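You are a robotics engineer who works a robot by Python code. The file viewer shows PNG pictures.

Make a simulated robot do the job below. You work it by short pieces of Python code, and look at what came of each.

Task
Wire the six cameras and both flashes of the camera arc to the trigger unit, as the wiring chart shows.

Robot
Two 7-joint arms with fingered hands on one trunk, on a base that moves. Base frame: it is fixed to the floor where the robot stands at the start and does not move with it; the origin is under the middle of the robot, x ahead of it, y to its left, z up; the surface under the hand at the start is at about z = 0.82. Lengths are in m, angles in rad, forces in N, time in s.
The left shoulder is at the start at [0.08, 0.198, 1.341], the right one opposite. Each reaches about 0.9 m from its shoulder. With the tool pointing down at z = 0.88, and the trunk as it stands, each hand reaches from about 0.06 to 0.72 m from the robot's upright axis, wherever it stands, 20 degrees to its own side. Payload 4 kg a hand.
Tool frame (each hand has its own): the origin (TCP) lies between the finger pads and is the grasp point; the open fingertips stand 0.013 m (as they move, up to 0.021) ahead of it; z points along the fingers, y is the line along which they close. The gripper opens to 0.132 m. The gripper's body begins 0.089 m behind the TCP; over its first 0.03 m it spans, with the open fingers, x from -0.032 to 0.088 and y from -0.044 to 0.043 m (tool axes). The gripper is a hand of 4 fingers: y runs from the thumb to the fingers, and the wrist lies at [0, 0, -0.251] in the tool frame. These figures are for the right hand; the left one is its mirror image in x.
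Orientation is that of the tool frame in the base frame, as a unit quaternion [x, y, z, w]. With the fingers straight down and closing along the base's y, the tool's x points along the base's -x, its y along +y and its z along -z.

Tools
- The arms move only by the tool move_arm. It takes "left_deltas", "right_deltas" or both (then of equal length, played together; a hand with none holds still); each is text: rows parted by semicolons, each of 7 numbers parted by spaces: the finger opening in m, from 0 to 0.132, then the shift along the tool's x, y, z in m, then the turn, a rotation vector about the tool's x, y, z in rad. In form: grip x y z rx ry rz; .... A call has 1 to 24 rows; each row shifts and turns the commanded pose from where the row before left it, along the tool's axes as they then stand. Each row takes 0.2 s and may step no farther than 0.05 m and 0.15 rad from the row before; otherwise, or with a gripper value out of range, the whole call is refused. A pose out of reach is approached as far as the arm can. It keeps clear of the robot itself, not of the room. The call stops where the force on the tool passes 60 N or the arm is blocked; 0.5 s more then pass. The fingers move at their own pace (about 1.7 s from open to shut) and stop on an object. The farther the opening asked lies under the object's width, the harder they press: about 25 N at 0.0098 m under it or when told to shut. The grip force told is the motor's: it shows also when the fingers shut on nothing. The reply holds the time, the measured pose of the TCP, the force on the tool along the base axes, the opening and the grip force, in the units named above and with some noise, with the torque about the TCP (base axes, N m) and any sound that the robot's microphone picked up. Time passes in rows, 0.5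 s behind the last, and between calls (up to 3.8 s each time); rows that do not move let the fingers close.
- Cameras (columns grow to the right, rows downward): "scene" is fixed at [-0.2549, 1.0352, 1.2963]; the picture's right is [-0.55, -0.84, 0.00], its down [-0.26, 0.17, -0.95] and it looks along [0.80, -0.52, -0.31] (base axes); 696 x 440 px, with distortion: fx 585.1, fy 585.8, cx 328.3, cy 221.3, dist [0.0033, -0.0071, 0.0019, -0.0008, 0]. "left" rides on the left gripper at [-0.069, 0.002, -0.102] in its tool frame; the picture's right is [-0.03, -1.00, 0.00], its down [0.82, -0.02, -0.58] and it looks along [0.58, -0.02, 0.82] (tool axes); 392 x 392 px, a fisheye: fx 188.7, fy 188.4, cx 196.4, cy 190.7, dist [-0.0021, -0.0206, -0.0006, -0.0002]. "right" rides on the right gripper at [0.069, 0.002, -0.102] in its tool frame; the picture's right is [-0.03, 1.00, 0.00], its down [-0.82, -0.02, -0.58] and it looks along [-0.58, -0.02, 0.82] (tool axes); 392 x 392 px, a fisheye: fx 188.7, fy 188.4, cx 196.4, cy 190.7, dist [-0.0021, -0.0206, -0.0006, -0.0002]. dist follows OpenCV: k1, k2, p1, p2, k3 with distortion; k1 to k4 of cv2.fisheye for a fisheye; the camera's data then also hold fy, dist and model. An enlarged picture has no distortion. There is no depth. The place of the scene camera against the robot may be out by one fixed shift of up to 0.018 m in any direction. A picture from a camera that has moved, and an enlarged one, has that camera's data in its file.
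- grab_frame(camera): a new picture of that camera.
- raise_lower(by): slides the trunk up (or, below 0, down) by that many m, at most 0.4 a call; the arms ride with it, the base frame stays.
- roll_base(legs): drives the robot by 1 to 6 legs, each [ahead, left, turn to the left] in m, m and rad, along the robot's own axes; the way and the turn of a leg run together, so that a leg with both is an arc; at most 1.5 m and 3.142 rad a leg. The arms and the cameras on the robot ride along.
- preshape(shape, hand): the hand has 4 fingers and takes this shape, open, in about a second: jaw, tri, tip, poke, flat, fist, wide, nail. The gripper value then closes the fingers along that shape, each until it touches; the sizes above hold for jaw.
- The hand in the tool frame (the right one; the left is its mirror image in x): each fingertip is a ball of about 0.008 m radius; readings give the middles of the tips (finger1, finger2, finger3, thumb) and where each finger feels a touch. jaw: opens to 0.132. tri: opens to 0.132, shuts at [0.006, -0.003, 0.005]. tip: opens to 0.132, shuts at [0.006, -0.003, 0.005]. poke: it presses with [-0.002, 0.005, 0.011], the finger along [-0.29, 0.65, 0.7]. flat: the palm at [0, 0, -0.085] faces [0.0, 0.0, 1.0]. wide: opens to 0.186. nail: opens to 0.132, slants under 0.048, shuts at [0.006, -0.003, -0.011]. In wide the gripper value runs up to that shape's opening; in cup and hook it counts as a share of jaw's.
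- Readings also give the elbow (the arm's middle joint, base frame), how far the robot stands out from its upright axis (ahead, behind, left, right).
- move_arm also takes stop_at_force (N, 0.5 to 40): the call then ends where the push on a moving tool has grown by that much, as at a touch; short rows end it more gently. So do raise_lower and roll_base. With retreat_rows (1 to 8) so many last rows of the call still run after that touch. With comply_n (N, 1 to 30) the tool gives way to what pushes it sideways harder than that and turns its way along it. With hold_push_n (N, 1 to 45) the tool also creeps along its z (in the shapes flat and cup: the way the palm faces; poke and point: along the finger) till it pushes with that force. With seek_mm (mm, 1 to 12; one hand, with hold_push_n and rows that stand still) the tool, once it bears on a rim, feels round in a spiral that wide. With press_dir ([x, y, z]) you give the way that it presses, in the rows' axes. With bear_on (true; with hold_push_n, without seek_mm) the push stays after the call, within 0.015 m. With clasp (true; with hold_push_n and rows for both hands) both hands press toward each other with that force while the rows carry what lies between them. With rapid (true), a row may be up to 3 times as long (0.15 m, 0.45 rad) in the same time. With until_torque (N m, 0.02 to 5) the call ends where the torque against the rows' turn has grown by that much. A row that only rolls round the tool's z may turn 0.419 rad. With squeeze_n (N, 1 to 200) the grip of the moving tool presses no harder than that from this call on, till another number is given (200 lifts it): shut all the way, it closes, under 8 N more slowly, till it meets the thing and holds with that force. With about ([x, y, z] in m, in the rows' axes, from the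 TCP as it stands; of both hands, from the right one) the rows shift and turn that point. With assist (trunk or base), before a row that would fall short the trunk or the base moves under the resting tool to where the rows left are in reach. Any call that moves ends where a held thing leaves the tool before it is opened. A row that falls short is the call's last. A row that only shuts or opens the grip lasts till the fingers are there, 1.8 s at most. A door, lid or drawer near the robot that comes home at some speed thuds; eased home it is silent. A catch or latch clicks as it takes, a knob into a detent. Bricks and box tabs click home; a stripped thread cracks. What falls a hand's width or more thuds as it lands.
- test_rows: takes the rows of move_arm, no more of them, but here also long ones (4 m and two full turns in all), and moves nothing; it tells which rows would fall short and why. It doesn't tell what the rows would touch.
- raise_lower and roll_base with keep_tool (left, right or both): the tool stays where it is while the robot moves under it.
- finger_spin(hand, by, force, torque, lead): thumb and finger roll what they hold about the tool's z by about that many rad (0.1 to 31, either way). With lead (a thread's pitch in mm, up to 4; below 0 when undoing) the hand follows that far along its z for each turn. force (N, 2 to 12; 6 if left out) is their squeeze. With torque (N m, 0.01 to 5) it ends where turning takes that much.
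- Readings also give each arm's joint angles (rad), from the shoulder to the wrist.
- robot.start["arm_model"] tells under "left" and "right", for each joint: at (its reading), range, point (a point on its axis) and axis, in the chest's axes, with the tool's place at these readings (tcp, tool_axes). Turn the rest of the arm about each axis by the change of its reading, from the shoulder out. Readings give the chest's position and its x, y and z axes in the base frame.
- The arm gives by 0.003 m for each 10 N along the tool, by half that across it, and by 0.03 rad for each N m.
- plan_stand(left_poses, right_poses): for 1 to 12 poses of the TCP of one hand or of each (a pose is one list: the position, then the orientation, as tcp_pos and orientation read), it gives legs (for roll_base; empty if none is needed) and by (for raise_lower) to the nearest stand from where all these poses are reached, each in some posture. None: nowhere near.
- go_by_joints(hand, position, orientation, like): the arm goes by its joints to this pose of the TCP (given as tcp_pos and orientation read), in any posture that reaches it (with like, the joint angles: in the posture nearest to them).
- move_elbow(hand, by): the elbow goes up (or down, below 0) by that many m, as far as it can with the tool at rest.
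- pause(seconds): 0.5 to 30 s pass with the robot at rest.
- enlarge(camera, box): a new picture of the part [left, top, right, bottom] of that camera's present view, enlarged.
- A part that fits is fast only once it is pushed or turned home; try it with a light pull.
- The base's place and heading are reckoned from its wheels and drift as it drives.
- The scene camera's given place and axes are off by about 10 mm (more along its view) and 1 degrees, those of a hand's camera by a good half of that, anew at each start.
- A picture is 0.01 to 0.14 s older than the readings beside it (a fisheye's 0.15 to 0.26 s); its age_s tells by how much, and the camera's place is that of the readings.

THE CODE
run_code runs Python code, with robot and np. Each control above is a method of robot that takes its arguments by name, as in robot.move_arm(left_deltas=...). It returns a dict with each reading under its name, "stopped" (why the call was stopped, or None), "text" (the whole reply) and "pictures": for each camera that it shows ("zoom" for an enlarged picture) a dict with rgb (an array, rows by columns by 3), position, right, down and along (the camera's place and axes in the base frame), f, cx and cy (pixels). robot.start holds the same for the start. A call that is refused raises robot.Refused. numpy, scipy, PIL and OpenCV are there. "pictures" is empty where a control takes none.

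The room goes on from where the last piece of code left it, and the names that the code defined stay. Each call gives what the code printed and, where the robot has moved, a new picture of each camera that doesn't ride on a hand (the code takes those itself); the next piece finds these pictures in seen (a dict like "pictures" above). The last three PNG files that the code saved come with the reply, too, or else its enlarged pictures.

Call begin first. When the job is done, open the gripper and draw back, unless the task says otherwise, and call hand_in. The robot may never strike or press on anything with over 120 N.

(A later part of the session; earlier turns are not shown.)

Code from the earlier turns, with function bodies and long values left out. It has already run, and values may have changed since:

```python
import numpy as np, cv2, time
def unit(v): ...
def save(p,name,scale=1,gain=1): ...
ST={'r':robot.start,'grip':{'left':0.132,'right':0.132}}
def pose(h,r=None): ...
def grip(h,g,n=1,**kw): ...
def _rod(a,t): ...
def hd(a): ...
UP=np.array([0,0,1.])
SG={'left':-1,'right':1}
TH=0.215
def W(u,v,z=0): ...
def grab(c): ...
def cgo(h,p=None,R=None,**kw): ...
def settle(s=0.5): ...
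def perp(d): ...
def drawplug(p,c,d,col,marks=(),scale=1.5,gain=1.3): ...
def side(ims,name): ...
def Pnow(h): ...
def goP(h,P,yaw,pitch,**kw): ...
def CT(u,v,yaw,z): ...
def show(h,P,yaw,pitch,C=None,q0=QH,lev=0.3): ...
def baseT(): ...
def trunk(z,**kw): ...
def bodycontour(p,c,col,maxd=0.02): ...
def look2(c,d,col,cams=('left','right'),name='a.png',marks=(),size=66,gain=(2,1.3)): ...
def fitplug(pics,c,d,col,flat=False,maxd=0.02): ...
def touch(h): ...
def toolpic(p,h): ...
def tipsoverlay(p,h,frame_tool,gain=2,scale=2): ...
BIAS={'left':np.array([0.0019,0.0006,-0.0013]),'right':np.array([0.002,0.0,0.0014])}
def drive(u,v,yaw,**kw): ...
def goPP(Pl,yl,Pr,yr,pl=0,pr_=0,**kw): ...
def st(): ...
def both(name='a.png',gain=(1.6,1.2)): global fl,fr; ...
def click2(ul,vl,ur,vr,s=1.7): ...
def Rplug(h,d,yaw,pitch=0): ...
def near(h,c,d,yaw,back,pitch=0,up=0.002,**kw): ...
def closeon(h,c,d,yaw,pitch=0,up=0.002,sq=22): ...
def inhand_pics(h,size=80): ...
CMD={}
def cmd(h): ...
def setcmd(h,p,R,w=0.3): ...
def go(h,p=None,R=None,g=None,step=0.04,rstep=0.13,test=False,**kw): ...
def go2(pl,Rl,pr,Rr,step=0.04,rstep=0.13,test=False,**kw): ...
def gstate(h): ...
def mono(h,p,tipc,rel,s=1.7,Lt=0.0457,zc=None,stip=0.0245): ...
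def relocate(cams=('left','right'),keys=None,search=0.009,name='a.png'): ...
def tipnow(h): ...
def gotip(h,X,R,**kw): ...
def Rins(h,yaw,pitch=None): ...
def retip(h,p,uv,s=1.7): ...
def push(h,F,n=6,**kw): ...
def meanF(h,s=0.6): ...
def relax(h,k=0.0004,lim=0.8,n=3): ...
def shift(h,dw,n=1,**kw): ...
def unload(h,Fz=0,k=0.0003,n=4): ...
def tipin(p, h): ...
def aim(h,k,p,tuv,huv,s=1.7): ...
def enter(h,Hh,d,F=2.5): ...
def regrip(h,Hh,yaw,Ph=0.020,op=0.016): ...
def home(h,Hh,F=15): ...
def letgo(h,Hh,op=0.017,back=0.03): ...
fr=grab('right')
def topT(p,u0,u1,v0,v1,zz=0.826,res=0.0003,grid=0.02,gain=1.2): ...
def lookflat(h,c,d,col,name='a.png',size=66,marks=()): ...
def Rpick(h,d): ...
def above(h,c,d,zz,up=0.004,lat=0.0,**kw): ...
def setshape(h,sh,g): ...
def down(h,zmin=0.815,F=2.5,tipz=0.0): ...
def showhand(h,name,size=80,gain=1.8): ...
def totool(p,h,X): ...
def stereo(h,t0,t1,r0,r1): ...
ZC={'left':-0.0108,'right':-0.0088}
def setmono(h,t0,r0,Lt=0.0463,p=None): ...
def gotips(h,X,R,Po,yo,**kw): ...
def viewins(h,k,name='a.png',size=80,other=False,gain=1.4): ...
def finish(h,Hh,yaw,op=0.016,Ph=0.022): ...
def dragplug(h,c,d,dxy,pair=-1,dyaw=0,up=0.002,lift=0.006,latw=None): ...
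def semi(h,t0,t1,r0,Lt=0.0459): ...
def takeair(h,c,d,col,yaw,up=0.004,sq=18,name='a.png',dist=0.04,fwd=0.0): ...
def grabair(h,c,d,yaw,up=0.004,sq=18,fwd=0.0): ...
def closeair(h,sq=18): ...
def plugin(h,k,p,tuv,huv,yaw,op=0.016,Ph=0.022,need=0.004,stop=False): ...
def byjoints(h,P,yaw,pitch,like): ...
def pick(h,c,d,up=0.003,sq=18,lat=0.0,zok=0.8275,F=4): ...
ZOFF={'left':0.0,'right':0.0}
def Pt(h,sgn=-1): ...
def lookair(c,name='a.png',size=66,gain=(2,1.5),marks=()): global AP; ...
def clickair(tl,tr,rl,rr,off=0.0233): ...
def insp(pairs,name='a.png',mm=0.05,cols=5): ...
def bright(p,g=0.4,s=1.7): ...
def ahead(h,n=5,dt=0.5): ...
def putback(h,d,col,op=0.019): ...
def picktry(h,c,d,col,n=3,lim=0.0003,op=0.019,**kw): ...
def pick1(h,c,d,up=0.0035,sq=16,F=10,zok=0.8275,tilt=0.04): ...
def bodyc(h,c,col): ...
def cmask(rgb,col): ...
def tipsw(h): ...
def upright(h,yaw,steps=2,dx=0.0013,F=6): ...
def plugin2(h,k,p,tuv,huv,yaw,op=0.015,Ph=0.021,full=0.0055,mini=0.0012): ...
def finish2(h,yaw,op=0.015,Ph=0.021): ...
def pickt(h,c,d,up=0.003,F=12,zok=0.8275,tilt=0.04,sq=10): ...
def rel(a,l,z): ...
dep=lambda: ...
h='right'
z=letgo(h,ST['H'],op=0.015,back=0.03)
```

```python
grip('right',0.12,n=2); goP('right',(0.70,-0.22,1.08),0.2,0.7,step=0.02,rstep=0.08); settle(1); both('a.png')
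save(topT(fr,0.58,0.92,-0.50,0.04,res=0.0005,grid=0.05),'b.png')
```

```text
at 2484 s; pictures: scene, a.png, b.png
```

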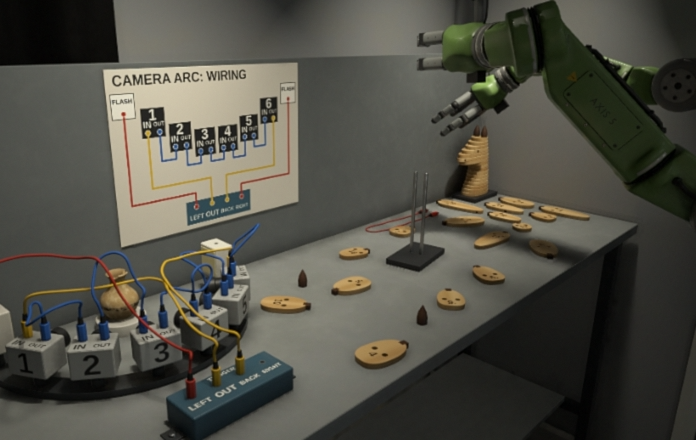

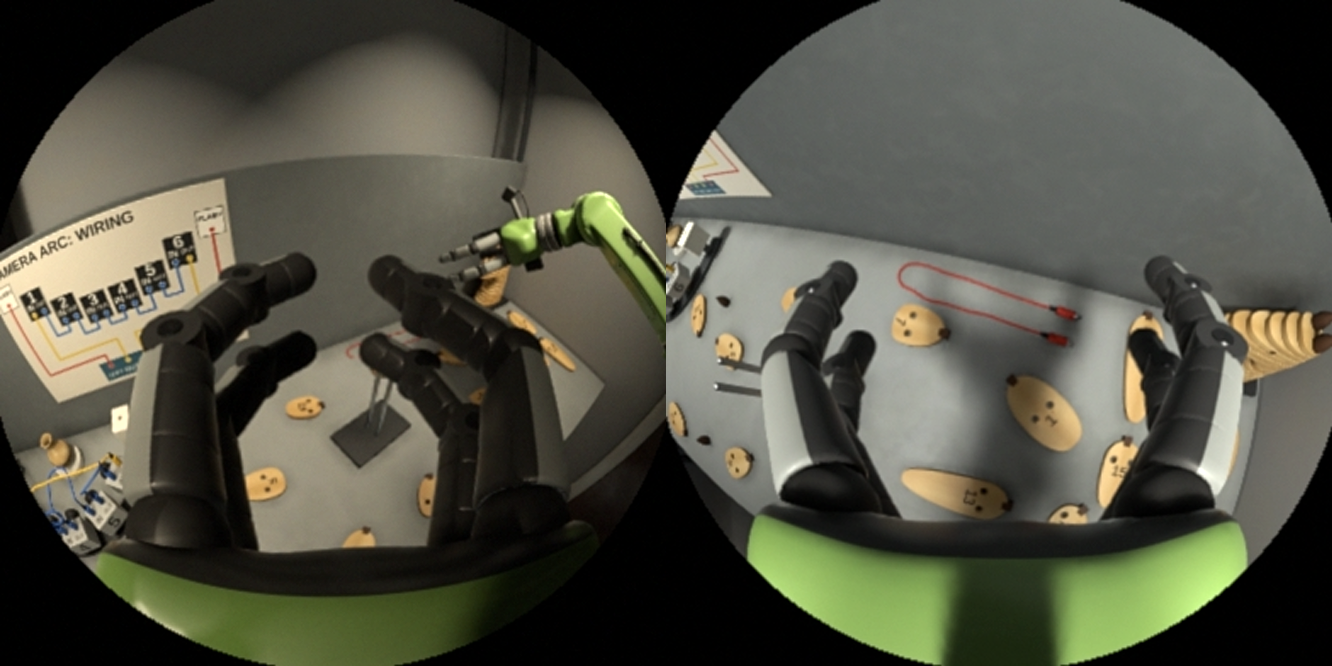

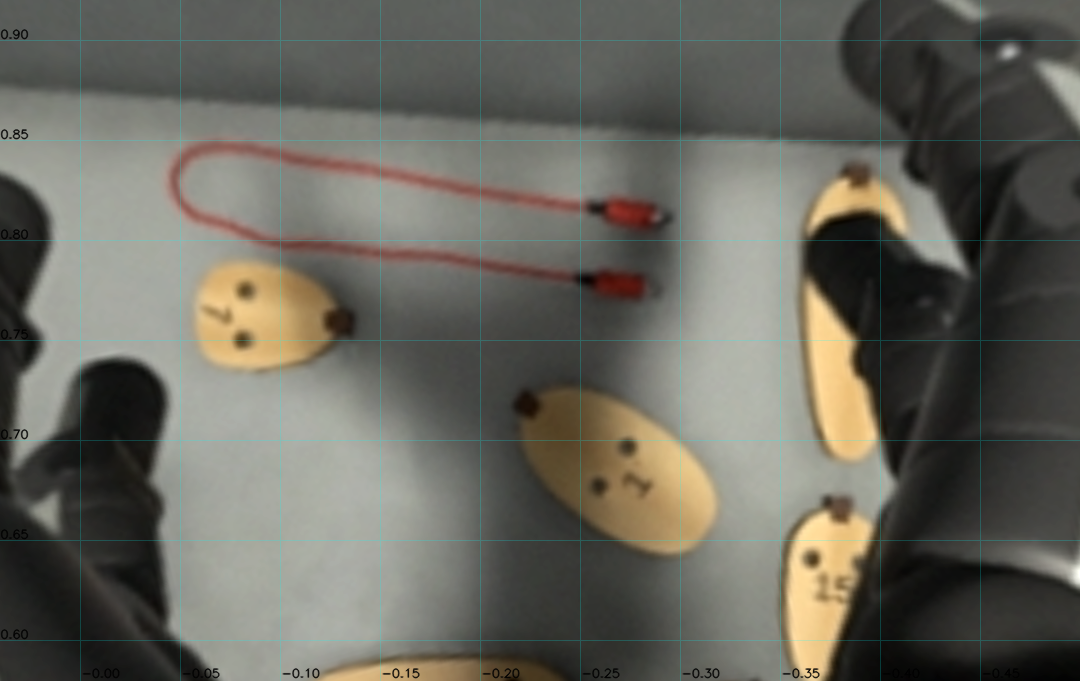

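```python
for b in [(0.09,-0.10,0.9),(0.09,-0.05,0.6),(0.09,-0.05,0.4),(0.09,0.0,0.7)]:
    C=CT(*b,1.37); print(b)
    show('right',(0.777,-0.27,0.83),1.46,np.pi/2,C=C,q0=[0.2,0.2,1.1,0.6,0.7,-1.3,1.5])
    show('right',(0.67,-0.155,0.83),0.2,np.pi/2,C=C,q0=[0.2,0.2,1.1,0.6,0.7,-1.3,1.5])
print([ (j['range']) for j in robot.start['arm_model']['right']['joints']] if 'joints' in robot.start['arm_model']['right'] else robot.start['arm_model']['right'])
```

```text
(0.09, -0.1, 0.9)
right (0.777, -0.27, 0.83) 1.46 q [ 1.09  0.23  0.63  0.66  0.58 -1.84  0.51] err 0.0000 mg 0.62 elbow [ 0.48 -0.2   1.12] wrist [ 0.78 -0.25  1.07]
right (0.67, -0.155, 0.83) 0.2 q [ 0.87 -0.34  1.13  0.75  0.59 -1.87  1.99] err 0.0000 mg 0.53 elbow [ 0.38 -0.16  1.12] wrist [ 0.69 -0.15  1.07]
(0.09, -0.05, 0.6)
right (0.777, -0.27, 0.83) 1.46 q [ 0.76  0.42  0.43  0.65  0.56 -1.81  0.51] err 0.0000 mg 0.61 elbow [ 0.48 -0.21  1.13] wrist [ 0.78 -0.25  1.07]
right (0.67, -0.155, 0.83) 0.2 q [ 0.55 -0.2   1.04  0.69  0.59 -1.86  2.01] err 0.0000 mg 0.62 elbow [ 0.38 -0.17  1.12] wrist [ 0.69 -0.15  1.07]
(0.09, -0.05, 0.4)
right (0.777, -0.27, 0.83) 1.46 q [ 0.49  0.61  0.22  0.62  0.54 -1.75  0.56] err 0.0000 mg 0.59 elbow [ 0.48 -0.23  1.15] wrist [ 0.78 -0.25  1.07]
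right (0.67, -0.155, 0.83) 0.2 q [ 0.28 -0.03  0.91  0.65  0.58 -1.85  2.07] err 0.0000 mg 0.61 elbow [ 0.38 -0.19  1.12] wrist [ 0.69 -0.15  1.07]
(0.09, 0.0, 0.7)
right (0.777, -0.27, 0.83) 1.46 q [ 0.99  0.45  0.39  0.65  0.56 -1.8   0.38] err 0.0000 mg 0.61 elbow [ 0.49 -0.17  1.13] wrist [ 0.78 -0.25  1.07]
right (0.67, -0.155, 0.83) 0.2 q [ 0.82 -0.24  1.07  0.71  0.59 -1.87  1.84] err 0.0000 mg 0.59 elbow [ 0.38 -0.12  1.12] wrist [ 0.69 -0.15  1.07]
{'at': [-0.52761, 0.71733, 0.42167, 0.89064, 1.9532, 2.74436, 0.91036], 'range': [[-1.8675, 1.8675], [-1.15192, 2.16421], [-0.45379, 1.65806], [0.03491, 2.56563], [-2.86234, 2.86234], [-2.86234, 2.86234], [-3.00197, 3.00197]], 'point': [[0.0764, -0.1999, 0.1001], [0.0766, -0.1997, 0.0], [0.1723, -0.1439, -0.1262], [0.3172, -0.0595, -0.1633], [0.4066, -0.0074, -0.152], [0.5671, 0.0862, -0.0596], [0.5674, 0.0863, -0.1296]], 'axis': [[0.0025, 0.0016, -1.0], [0.5035, -0.864, -0.0001], [0.5035, -0.864, -0.0001], [0.5035, -0.864, -0.0001], [0.7735, 0.4508, 0.4456], [0.5334, 0.685, -0.4963], [0.0041, 0.0024, -1.0]], 'slides': [False, False, False, False, False, False, False], 'tcp': [0.5681, 0.0868, -0.3109], 'tool_axes': [[-1.0, 0.0002, -0.0041], [0.0002, 1.0, 0.0024], [0.0041, 0.0024, -1.0]]}
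at 2484 s; pictures: none, as the robot has not moved
```

```python
setshape('right','tip',0.019); ZOFF['right']=0
goP('right',(0.67,-0.21,1.02),0.3,1.1,step=0.02,rstep=0.08); settle()
drive(0.09,-0.08,0.6,keep_tool='right'); CMD.clear(); st()
goP('right',(0.70,-0.24,0.96),0.6,np.pi/2,step=0.02,rstep=0.08)
goP('right',(0.73,-0.27,0.93),1.46,np.pi/2,step=0.02,rstep=0.08); settle(1); st(); both('a.png')
save(topT(fr,0.60,0.90,-0.40,-0.02,res=0.0004,grid=0.02),'b.png')
```

```text
base [ 0.0455 -0.0653  0.441   1.3738]
left P [0.4859 0.3515 1.2383] yaw -0.10 pitch 0.10 q [0.419, -0.361, 0.937, 1.775, 1.47, -1.461, 1.325] F [-0.4, 0.1, 0.5] w 0.0187 touch None
right P [ 0.6669 -0.2146  1.0195] yaw 0.30 pitch 1.10 q [0.529, -0.592, 1.681, 0.778, 0.7, -1.716, 1.724] F [-0.5, -1.1, 0.3] w 0.0196 touch None
t 2494.9 base [ 0.0455 -0.0653  0.441   1.3738] []
left P [0.4859 0.3511 1.2384] yaw -0.11 pitch 0.10 q [0.419, -0.393, 0.981, 1.749, 1.471, -1.45, 1.306] F [-0.5, 0.0, -0.3] w 0.0187 touch None
right P [ 0.729  -0.2706  0.9306] yaw 1.40 pitch 1.57 q [0.525, 0.323, 0.911, 0.389, 0.66, -1.984, 0.684] F [0.6, -0.1, 0.5] w 0.0196 touch None
t 2501.4 base [ 0.0455 -0.0653  0.441   1.3762] []
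at 2501 s; pictures: scene, a.png, b.png
```

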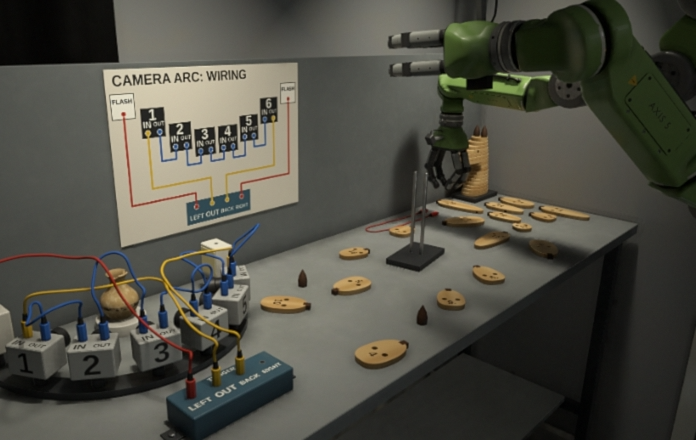

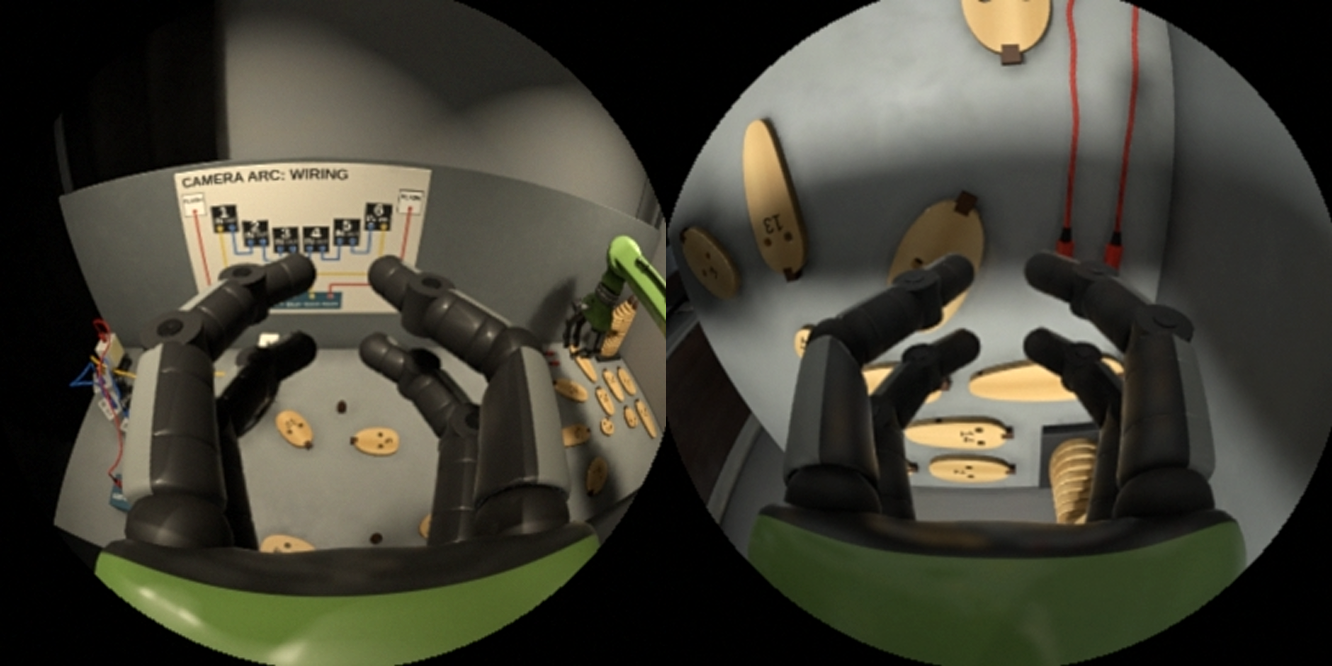

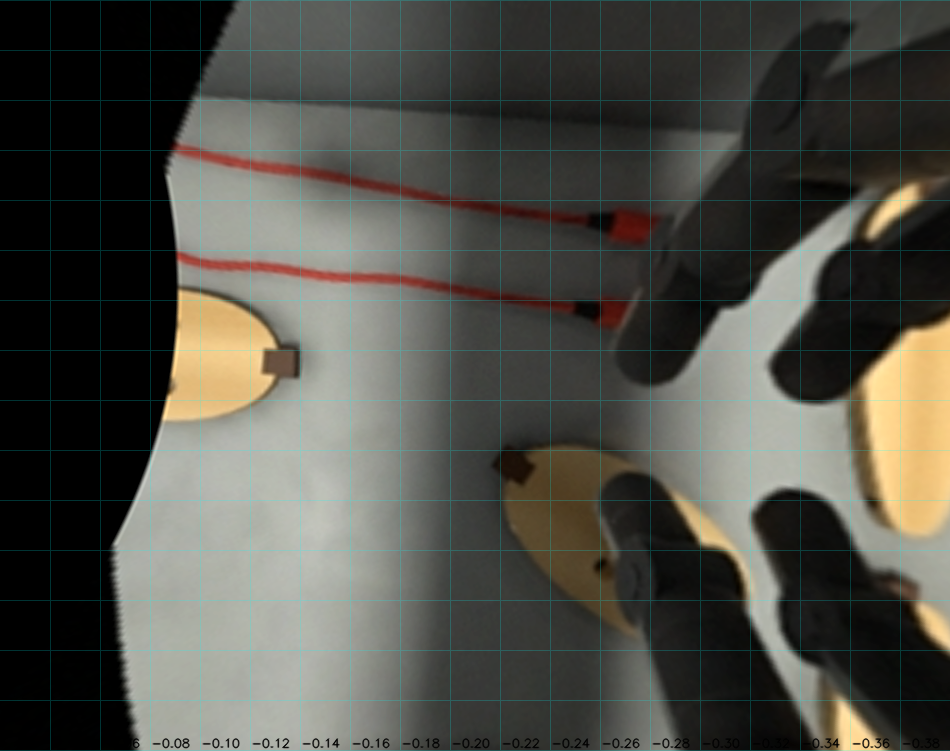

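```python
drive(0.09,-0.08,0.6,keep_tool='right'); CMD.clear()
c=W(0.774,-0.270,0.8265); d=unit(W(0.774-0.11,-0.27-0.99,0.8265)-c)
above('right',c,d,0.885,step=0.012); settle(1); st(); both('b.png'); c,d=lookflat('right',c,d,'r',size=80)
save(topT(fr,0.70,0.88,-0.34,-0.18,res=0.0003,grid=0.02),'c.png')
```

```text
base [ 0.0893 -0.0803  0.592   1.373 ]
left P [0.4602 0.3999 1.2388] yaw 0.05 pitch 0.10 q [0.419, -0.405, 0.988, 1.738, 1.473, -1.442, 1.29] F [0.7, 0.3, -0.4] w 0.0187 touch None
right P [ 0.7741 -0.2658  0.8857] yaw -1.73 pitch 1.57 q [0.693, 0.239, 0.88, 0.428, 0.593, -1.873, 0.607] F [-0.5, -0.3, 0.6] w 0.0197 touch None
t 2506.6 base [ 0.0894 -0.0803  0.592   1.3789] []
plug [ 0.7759 -0.2715  0.8267] [-0.1962 -0.9806  0.    ] res 0.25
at 2507 s; pictures: scene, b.png, a.png, c.png
```

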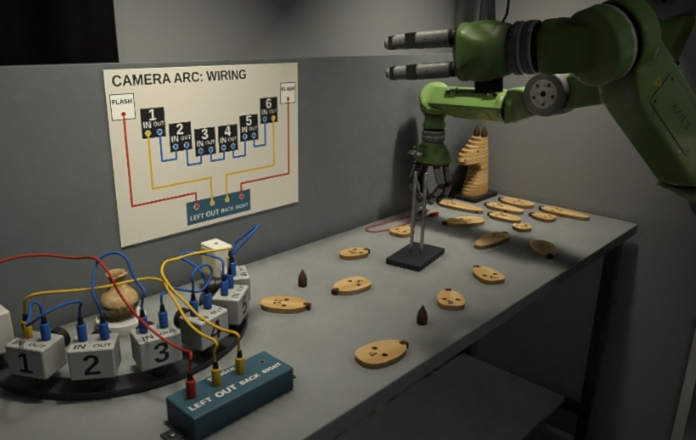

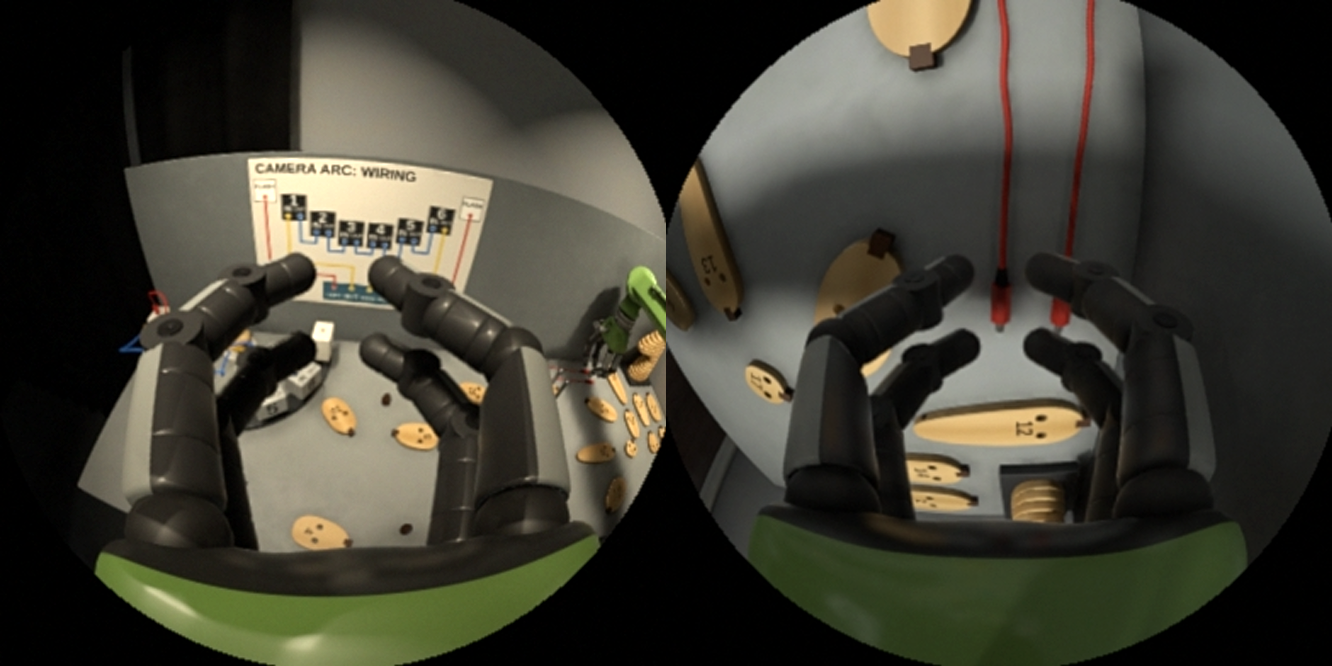

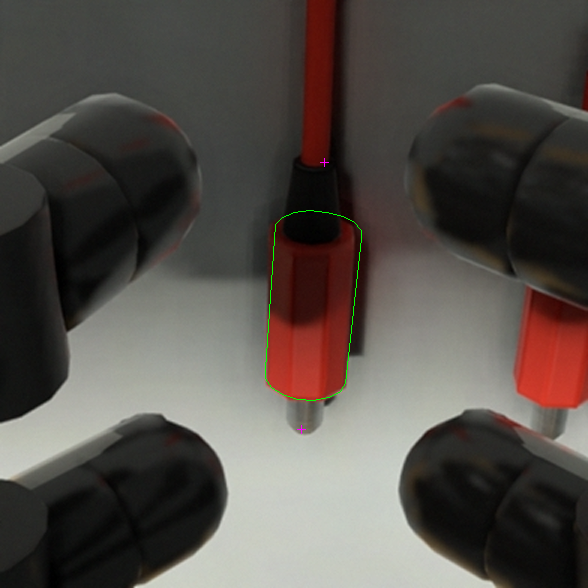

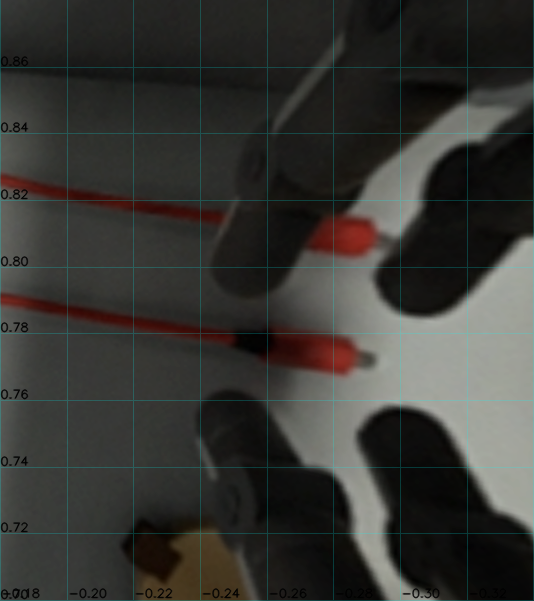

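```python
h='right'
c=W(0.7755,-0.2715,0.8267); d=unit(W(0.7755-0.15,-0.2715-0.99,0.8267)-c)
R=Rpick(h,d); off=np.array([-SG[h]*0.018,0,0.005])+BIAS[h]; P=c-0.002*d-0.001*hd(TH); P[2]=0.86
cgo(h,P-R@off,R,step=0.012,stop_at_force=4); down(h,tipz=0.0142); print(ST['r'][h+'_moment'])
if Pnow(h)[2]-0.0142>0.8325:
    p,R=pose(h); go(h,p+0.03*UP,R); raise RuntimeError('landed on something')
grip(h,0.0,n=3,squeeze_n=10,hold_push_n=5); CMD.pop(h,None); print(ST['r'].get(h+'_touch')); gstate(h)
p,R=pose(h); go(h,p+0.012*UP,R,step=0.004); p,R=cmd(h); Pw=p+R@off; zz=Pw[2]; print(ST['r'].get(h+'_touch'),zz)
for (u,v,dy) in [(0.745,-0.185,-0.7),(0.657,-0.15,-1.32)]:
    if not ST['r'].get(h+'_touch'): print('lost'); break
    R2=_rod([0,0,1],dy)@R; go(h,W(u,v,zz)-R2@off,R2,step=0.012,rstep=0.09); print(ST['r'].get(h+'_touch'))
p,R=pose(h); go(h,p-0.014*UP,R,step=0.002,stop_at_force=2)
grip(h,0.022,n=2); p,R=pose(h); CMD.pop(h,None); go(h,p+0.05*UP,R,step=0.01); settle(1); both('a.png')
save(topT(fr,0.60,0.88,-0.32,-0.02,res=0.0004,grid=0.02),'b.png'); st()
```

```text
STOP stopped in row 15 (right hand): the force on the tool changed by as much as was asked; the commanded pose now lies on the row's line, as far along as the tool got
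P z 0.8277 [[0.0205, 0.0154, 0.0161], None, None, None]
[0.0, 0.01, 0.02]
[None, [-0.0175, 0.0055, 0.0068], [-0.018, -0.0064, 0.0064], None]
right grip: ahead of pads 1.5 mm, skew 0.4, z 6.6, x -17.8, halfgap 10.5, gf 10 Q None None
[None, [-0.0171, 0.0051, 0.0067], [-0.018, -0.0047, 0.0073], None] 0.8387316552157936
[None, [-0.0184, 0.0046, 0.0068], [-0.0173, -0.0053, 0.0071], None]
[None, [-0.0179, 0.0043, 0.0071], [-0.0178, -0.0042, 0.0073], None]
STOP stopped in row 6 (right hand): the force on the tool changed by as much as was asked; the commanded pose now lies on the row's line, as far along as the tool got
left P [0.4599 0.4003 1.2397] yaw 0.05 pitch 0.10 q [0.419, -0.403, 0.988, 1.737, 1.471, -1.442, 1.29] F [0.1, -0.1, 0.3] w 0.0187 touch None
right P [ 0.6547 -0.1511  0.8942] yaw 1.52 pitch 1.57 q [0.475, -0.386, 1.496, 0.443, 0.607, -1.885, 2.19] F [0.4, -0.1, -0.1] w 0.023 touch None
t 2525.0 base [ 0.0894 -0.0803  0.592   1.3783] []
at 2525 s; pictures: scene, a.png, b.png
```

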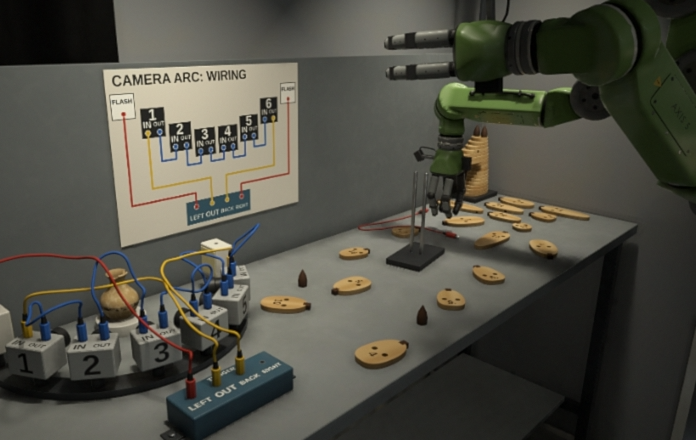

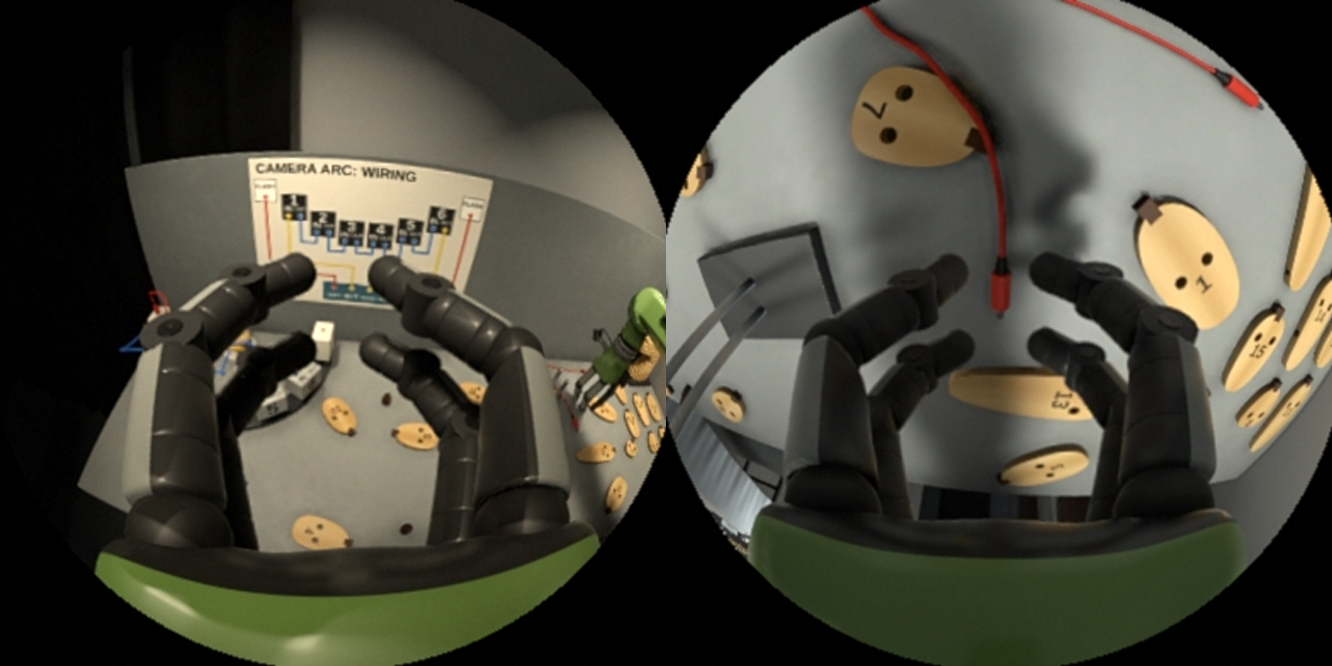

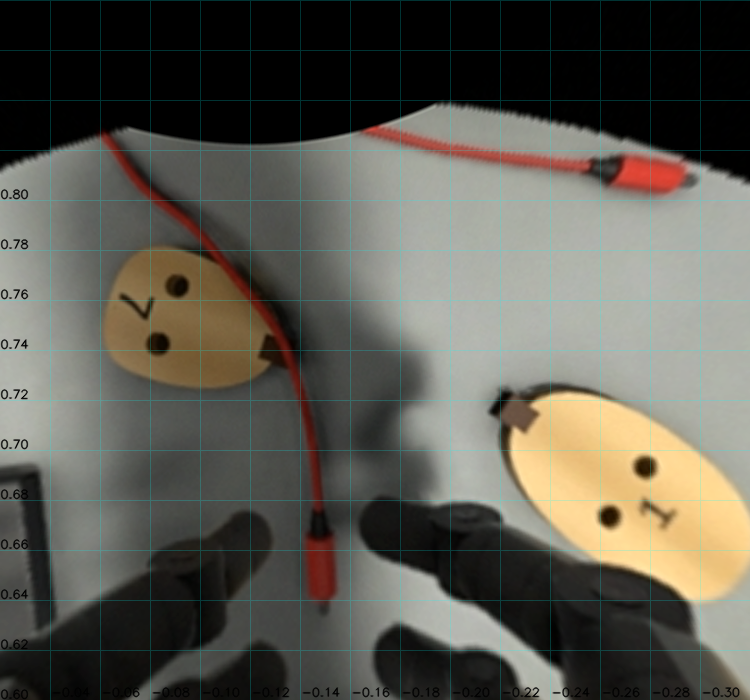

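```python
p,R=pose(h); go(h,p+0.02*UP,R,step=0.01)
setshape('right','nail',0.019); ZOFF['right']=0; ZC['right']=-0.0088
c=W(0.654,-0.148,0.8267); d=unit(W(0.654-1,-0.148-0.04,0.8267)-c)
above(h,c,d,0.878,step=0.012); settle(1); c,d=lookflat(h,c,d,'r',size=66)
s0=robot.start['pictures']['scene']['rgb']; s1=grab('scene')['rgb']
f=lambda a: cv2.resize(a[180:280,330:610],None,fx=4.5,fy=4.5,interpolation=cv2.INTER_CUBIC)
save(np.vstack([f(s0),f(s1)]),'b.png',gain=1.3)
```

```text
plug [ 0.6521 -0.148   0.8267] [-0.9984 -0.0557  0.    ] res 0.20
at 2532 s; pictures: scene, a.png, b.png
```

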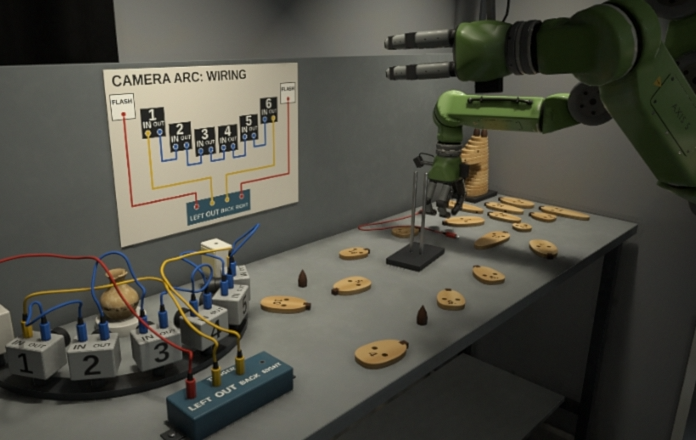

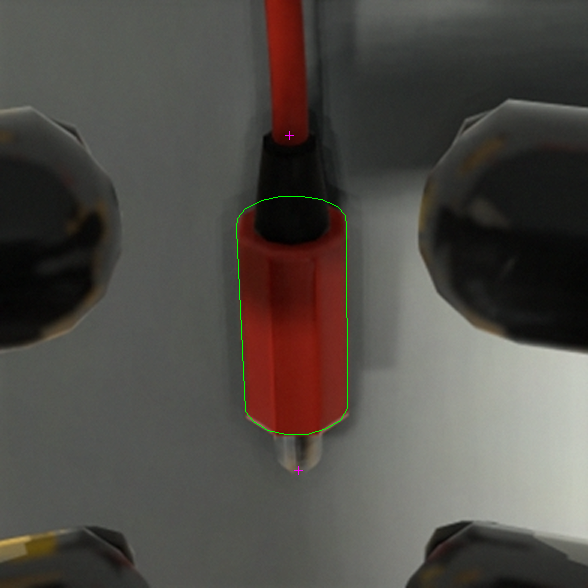

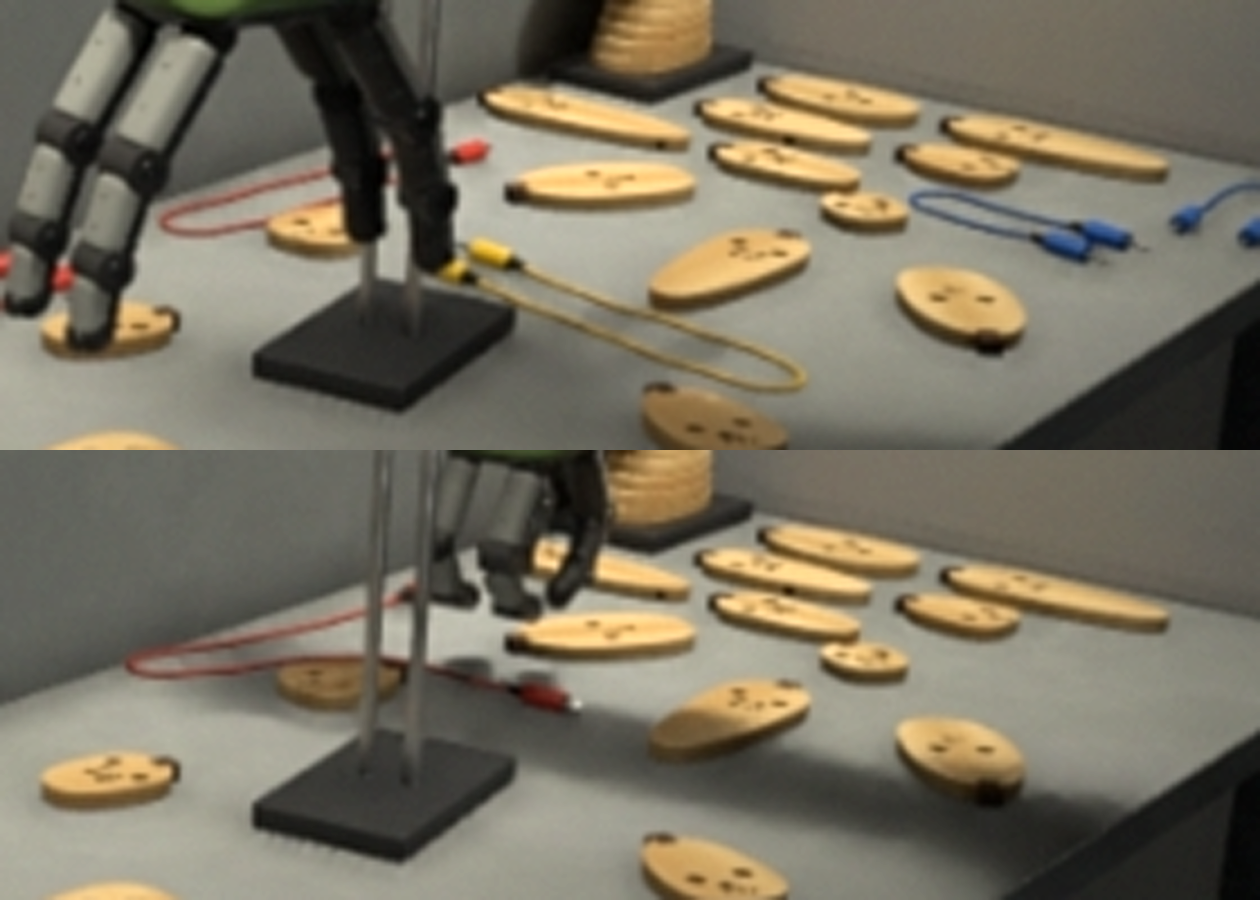

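```python
ok,c,d=picktry(h,c,d,'r',zok=0.8285); print(ok); both('a.png'); st()
```

```text
STOP stopped in row 16 (right hand): the force on the tool changed by as much as was asked; the commanded pose now lies on the row's line, as far along as the tool got
P z 0.8241 [None, [-0.0221, 0.0141, -0.0028], [-0.0223, -0.0137, -0.0038], None]
P z 0.8230 [None, [-0.0198, 0.0128, -0.0034], [-0.0204, -0.0128, -0.0043], [0.0151, -0.0121, -0.0029]] [[-0.0184, 0.0142, -0.0118], [-0.0186, -0.0143, -0.0122]]
P z 0.8244
right grip: ahead of pads 4.6 mm, skew 0.1, z -6.5, x -19.3, halfgap 12.8, gf 15 Q [0.0168, 0.0046, -0.0019] [0.0142, -0.0028, -0.0023]
right ahead [0.6 0.6 0.8 0.5 1. ] mean 0.68 halfgap 10.8 w 0.0002
STOP stopped in row 7 (right hand): the force on the tool changed by as much as was asked; the commanded pose now lies on the row's line, as far along as the tool got
P z 0.8232 [None, [-0.0194, 0.0061, -0.0121], [-0.0172, -0.0053, -0.0123], None]
plug [ 0.6524 -0.1472  0.8267] [-0.9966 -0.0827  0.    ] res 0.26
STOP stopped in row 15 (right hand): the force on the tool changed by as much as was asked; the commanded pose now lies on the row's line, as far along as the tool got
P z 0.8259 [None, [-0.0224, 0.0134, -0.003], None, None]
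P z 0.8248 [None, [-0.0208, 0.0122, -0.0033], [-0.0206, -0.0132, -0.0043], [0.0152, -0.0108, -0.003]] [[-0.0186, 0.0141, -0.0125], [-0.0186, -0.0133, -0.0124]]
P z 0.8250
right grip: ahead of pads 3.7 mm, skew -0.1, z -7.1, x -19.0, halfgap 12.9, gf 10 Q [0.0176, 0.0061, -0.0024] [0.0146, -0.0036, -0.0023]
right ahead [-0.2 -0.4 -0.1 -0.1  0.1] mean -0.15 halfgap 11.0 w 0.0005
True
left P [0.4603 0.3994 1.2401] yaw 0.05 pitch 0.10 q [0.419, -0.41, 1.005, 1.728, 1.471, -1.443, 1.292] F [1.1, 0.1, 0.4] w 0.0187 touch None
right P [ 0.6546 -0.1473  0.8303] yaw 0.04 pitch 1.53 q [0.463, -0.349, 1.316, 0.471, 0.504, -1.676, 2.131] F [-0.1, 0.3, -0.4] w 0.0005 touch [None, [-0.0178, 0.0058, -0.0122], [-0.0177, -0.0057, -0.0114], None]
t 2563.3 base [ 0.0894 -0.0803  0.592   1.3762] []
at 2563 s; pictures: scene, a.png
```

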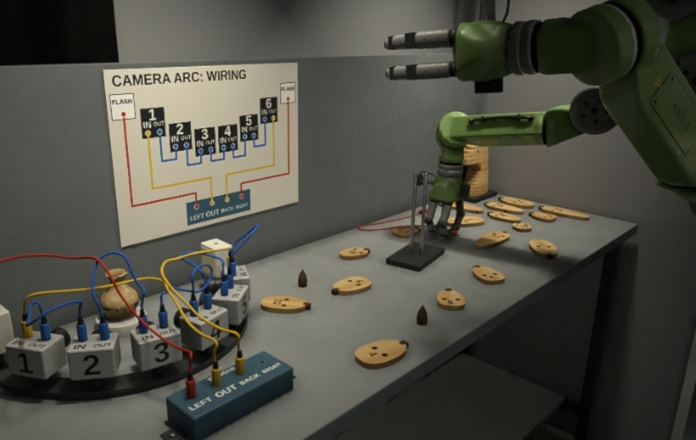

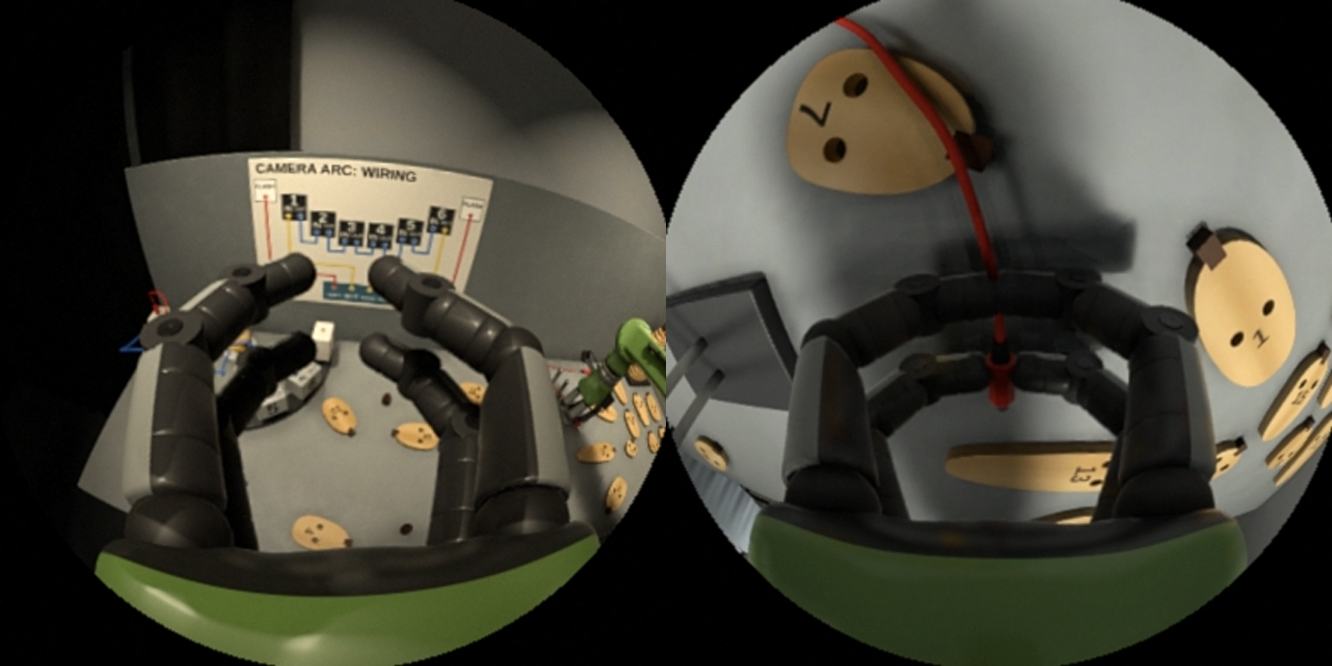

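```python
goP(h,(0.66,-0.15,0.88),0.08,1.5,step=0.008,rstep=0.05)
goP(h,(0.715,-0.17,0.95),0.2,1.1,step=0.012,rstep=0.06); print(ST['r'].get(h+'_touch'))
goP(h,(0.765,-0.19,1.01),0.35,0.75,step=0.012,rstep=0.06); settle(); ahead(h,3); st(); both('a.png')
```

```text
[None, [-0.0179, 0.0056, -0.012], [-0.018, -0.0064, -0.0125], None]
right ahead [ 0.2 -0.1 -0.6] mean -0.17 halfgap 11.0 w 0.0004
left P [0.46   0.3997 1.2393] yaw 0.05 pitch 0.10 q [0.417, -0.443, 1.068, 1.688, 1.473, -1.436, 1.279] F [0.0, -0.4, -0.3] w 0.0187 touch None
right P [ 0.7673 -0.1905  1.0087] yaw 0.35 pitch 0.75 q [0.74, -0.651, 1.424, 1.054, 0.763, -1.295, 1.391] F [-0.4, -0.7, 0.1] w 0.0004 touch [None, [-0.0183, 0.006, -0.0129], [-0.0183, -0.0063, -0.0121], None]
t 2571.8 base [ 0.0894 -0.0803  0.592   1.373 ] []
at 2572 s; pictures: scene, a.png
```

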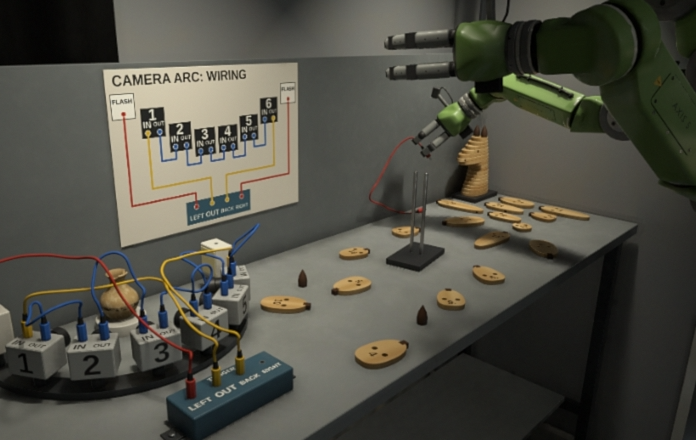

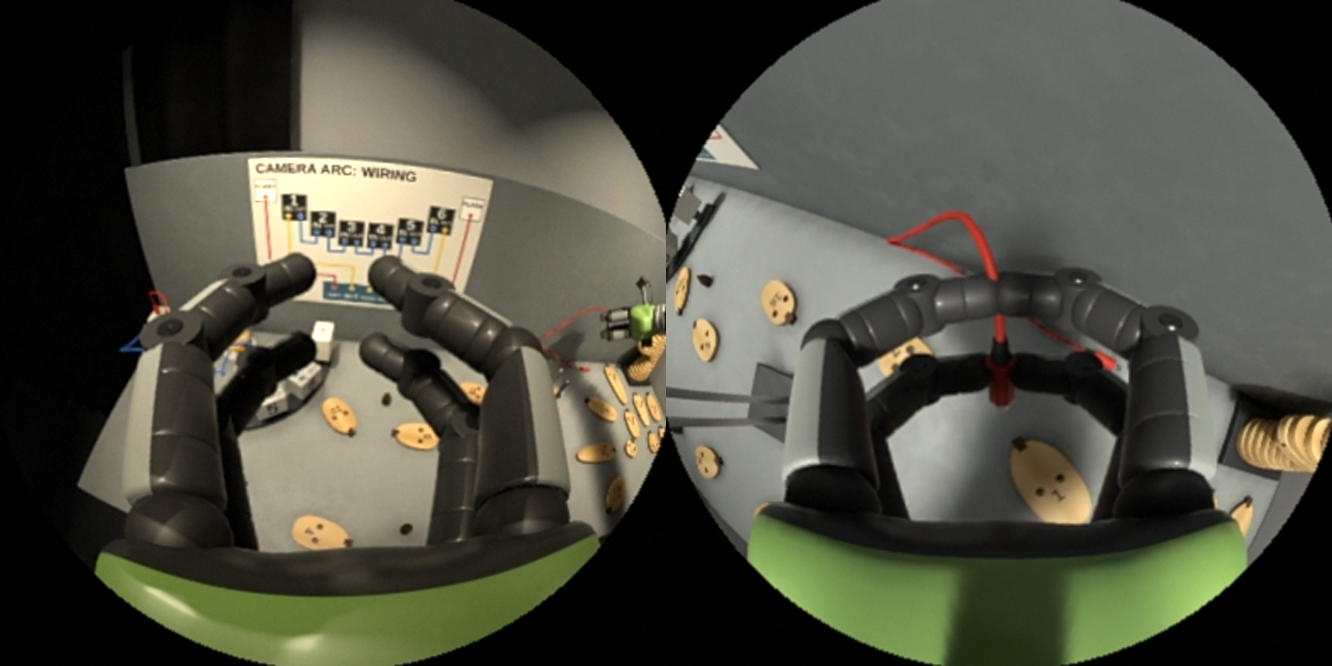

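```python
drive(0.04,-0.08,0.2,keep_tool='right'); CMD.clear()
goP(h,(0.765,-0.22,1.12),0.42,0.45,step=0.012,rstep=0.05); settle(); ahead(h,2)
goP(h,(0.765,-0.25,1.25),0.45,0.2,step=0.01,rstep=0.05)
goP(h,(0.765,-0.25,1.45),0.45,0.15,step=0.012,rstep=0.05); settle(2); ahead(h,3); st(); both('a.png')
```

```text
base [ 0.0377 -0.0797  0.204   1.3727]
right ahead [0.4 0.4] mean 0.35 halfgap 11.0 w 0.0004
right ahead [-0.2 -0.   0. ] mean -0.08 halfgap 11.0 w 0.0004
left P [0.5658 0.2195 1.2403] yaw -0.35 pitch 0.10 q [0.419, -0.463, 1.094, 1.674, 1.475, -1.431, 1.267] F [-0.3, -0.6, 0.2] w 0.0187 touch None
right P [ 0.7674 -0.2489  1.4492] yaw 0.45 pitch 0.15 q [0.443, 0.244, 1.489, 0.801, 1.162, -1.492, 1.607] F [0.8, -0.3, -0.2] w 0.0004 touch [None, [-0.0174, 0.0058, -0.0125], [-0.0177, -0.0056, -0.0114], None]
t 2592.0 base [ 0.0377 -0.0797  0.204   1.3726] []
at 2592 s; pictures: scene, a.png
```

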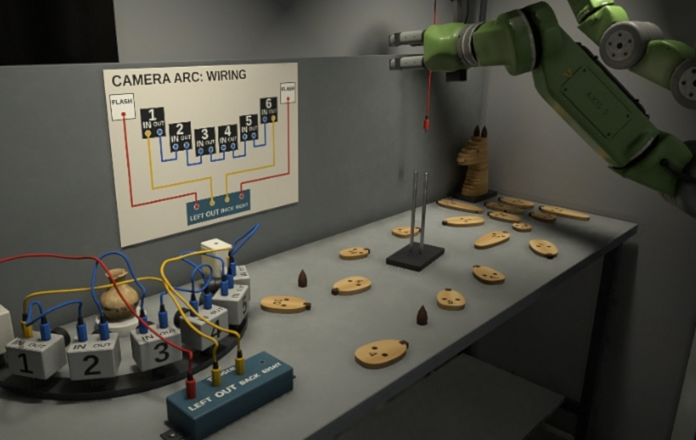

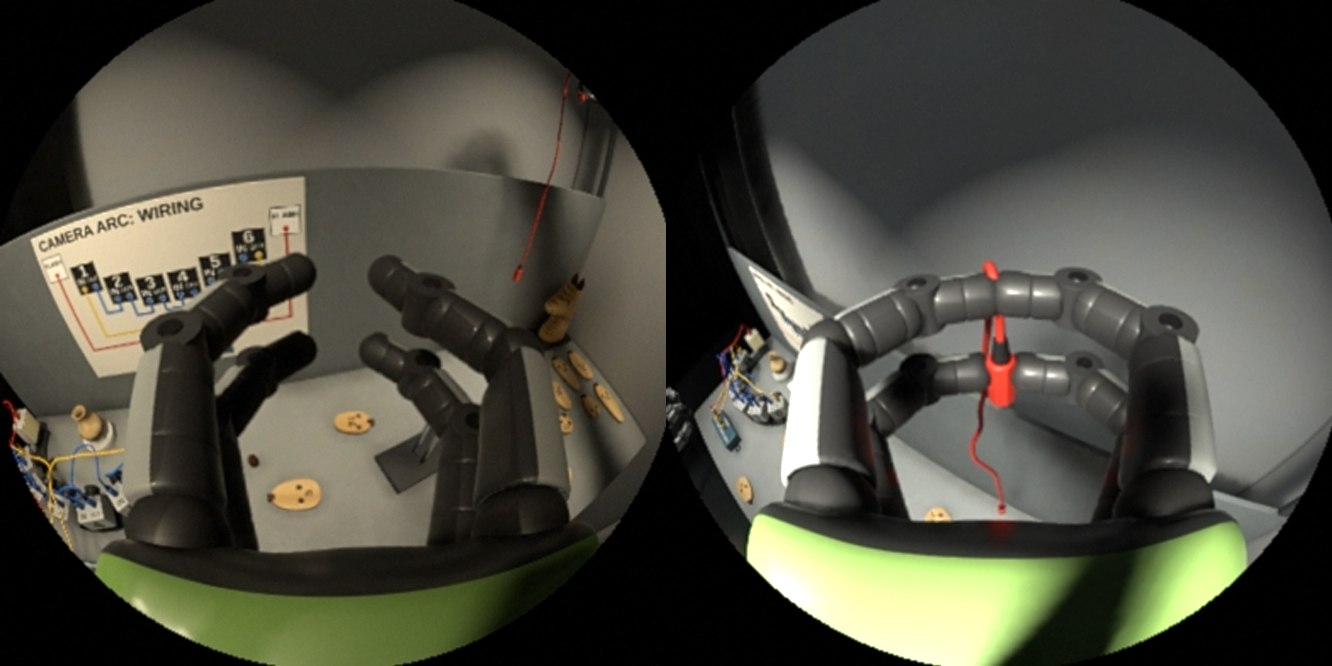

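```python
drive(-0.15,-0.06,0.2); CMD.clear(); b=baseT()
goP('right',rel(0.64,-0.12,1.47),b[2]+0.42,0.15,step=0.015,rstep=0.05); settle()
drive(-0.14,0.40,0.0); CMD.clear(); grip('left',0.028); st()
goP('left',(0.45,0.42,1.10),-0.6,0.0,step=0.02,rstep=0.06); settle(3); st(); both('a.png'); ahead('right',3)
```

```text
base [-0.1449 -0.0608  0.2     1.3731]
base [-0.1415  0.3965 -0.004   1.3704]
left P [0.4389 0.5825 1.2411] yaw -0.55 pitch 0.10 q [0.419, -0.515, 1.18, 1.616, 1.477, -1.417, 1.243] F [-1.4, 0.2, 0.5] w 0.0281 touch None
right P [0.5005 0.272  1.471 ] yaw 0.42 pitch 0.15 q [0.059, 0.157, 1.525, 1.056, 0.974, -1.63, 1.873] F [0.4, 0.1, -0.7] w 0.0003 touch [None, [-0.0178, 0.0063, -0.0113], [-0.0186, -0.0067, -0.0125], None]
t 2618.2 base [-0.1415  0.3965 -0.004   1.3704] []
left P [0.4505 0.4197 1.0967] yaw -0.60 pitch -0.00 q [-0.087, -0.532, 0.784, 1.574, 1.311, -0.651, 0.661] F [0.4, -0.1, -0.2] w 0.028 touch None
right P [0.5006 0.2716 1.4709] yaw 0.41 pitch 0.16 q [0.059, 0.14, 1.522, 1.07, 0.97, -1.623, 1.866] F [0.7, 0.7, -0.5] w 0.0003 touch [None, [-0.0178, 0.0057, -0.0122], [-0.0178, -0.0057, -0.0118], None]
t 2625.0 base [-0.1415  0.3965 -0.004   1.3758] []
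right ahead [0.2 0.  0.3] mean 0.13 halfgap 11.0 w 0.0003
at 2626 s; pictures: scene, a.png
```

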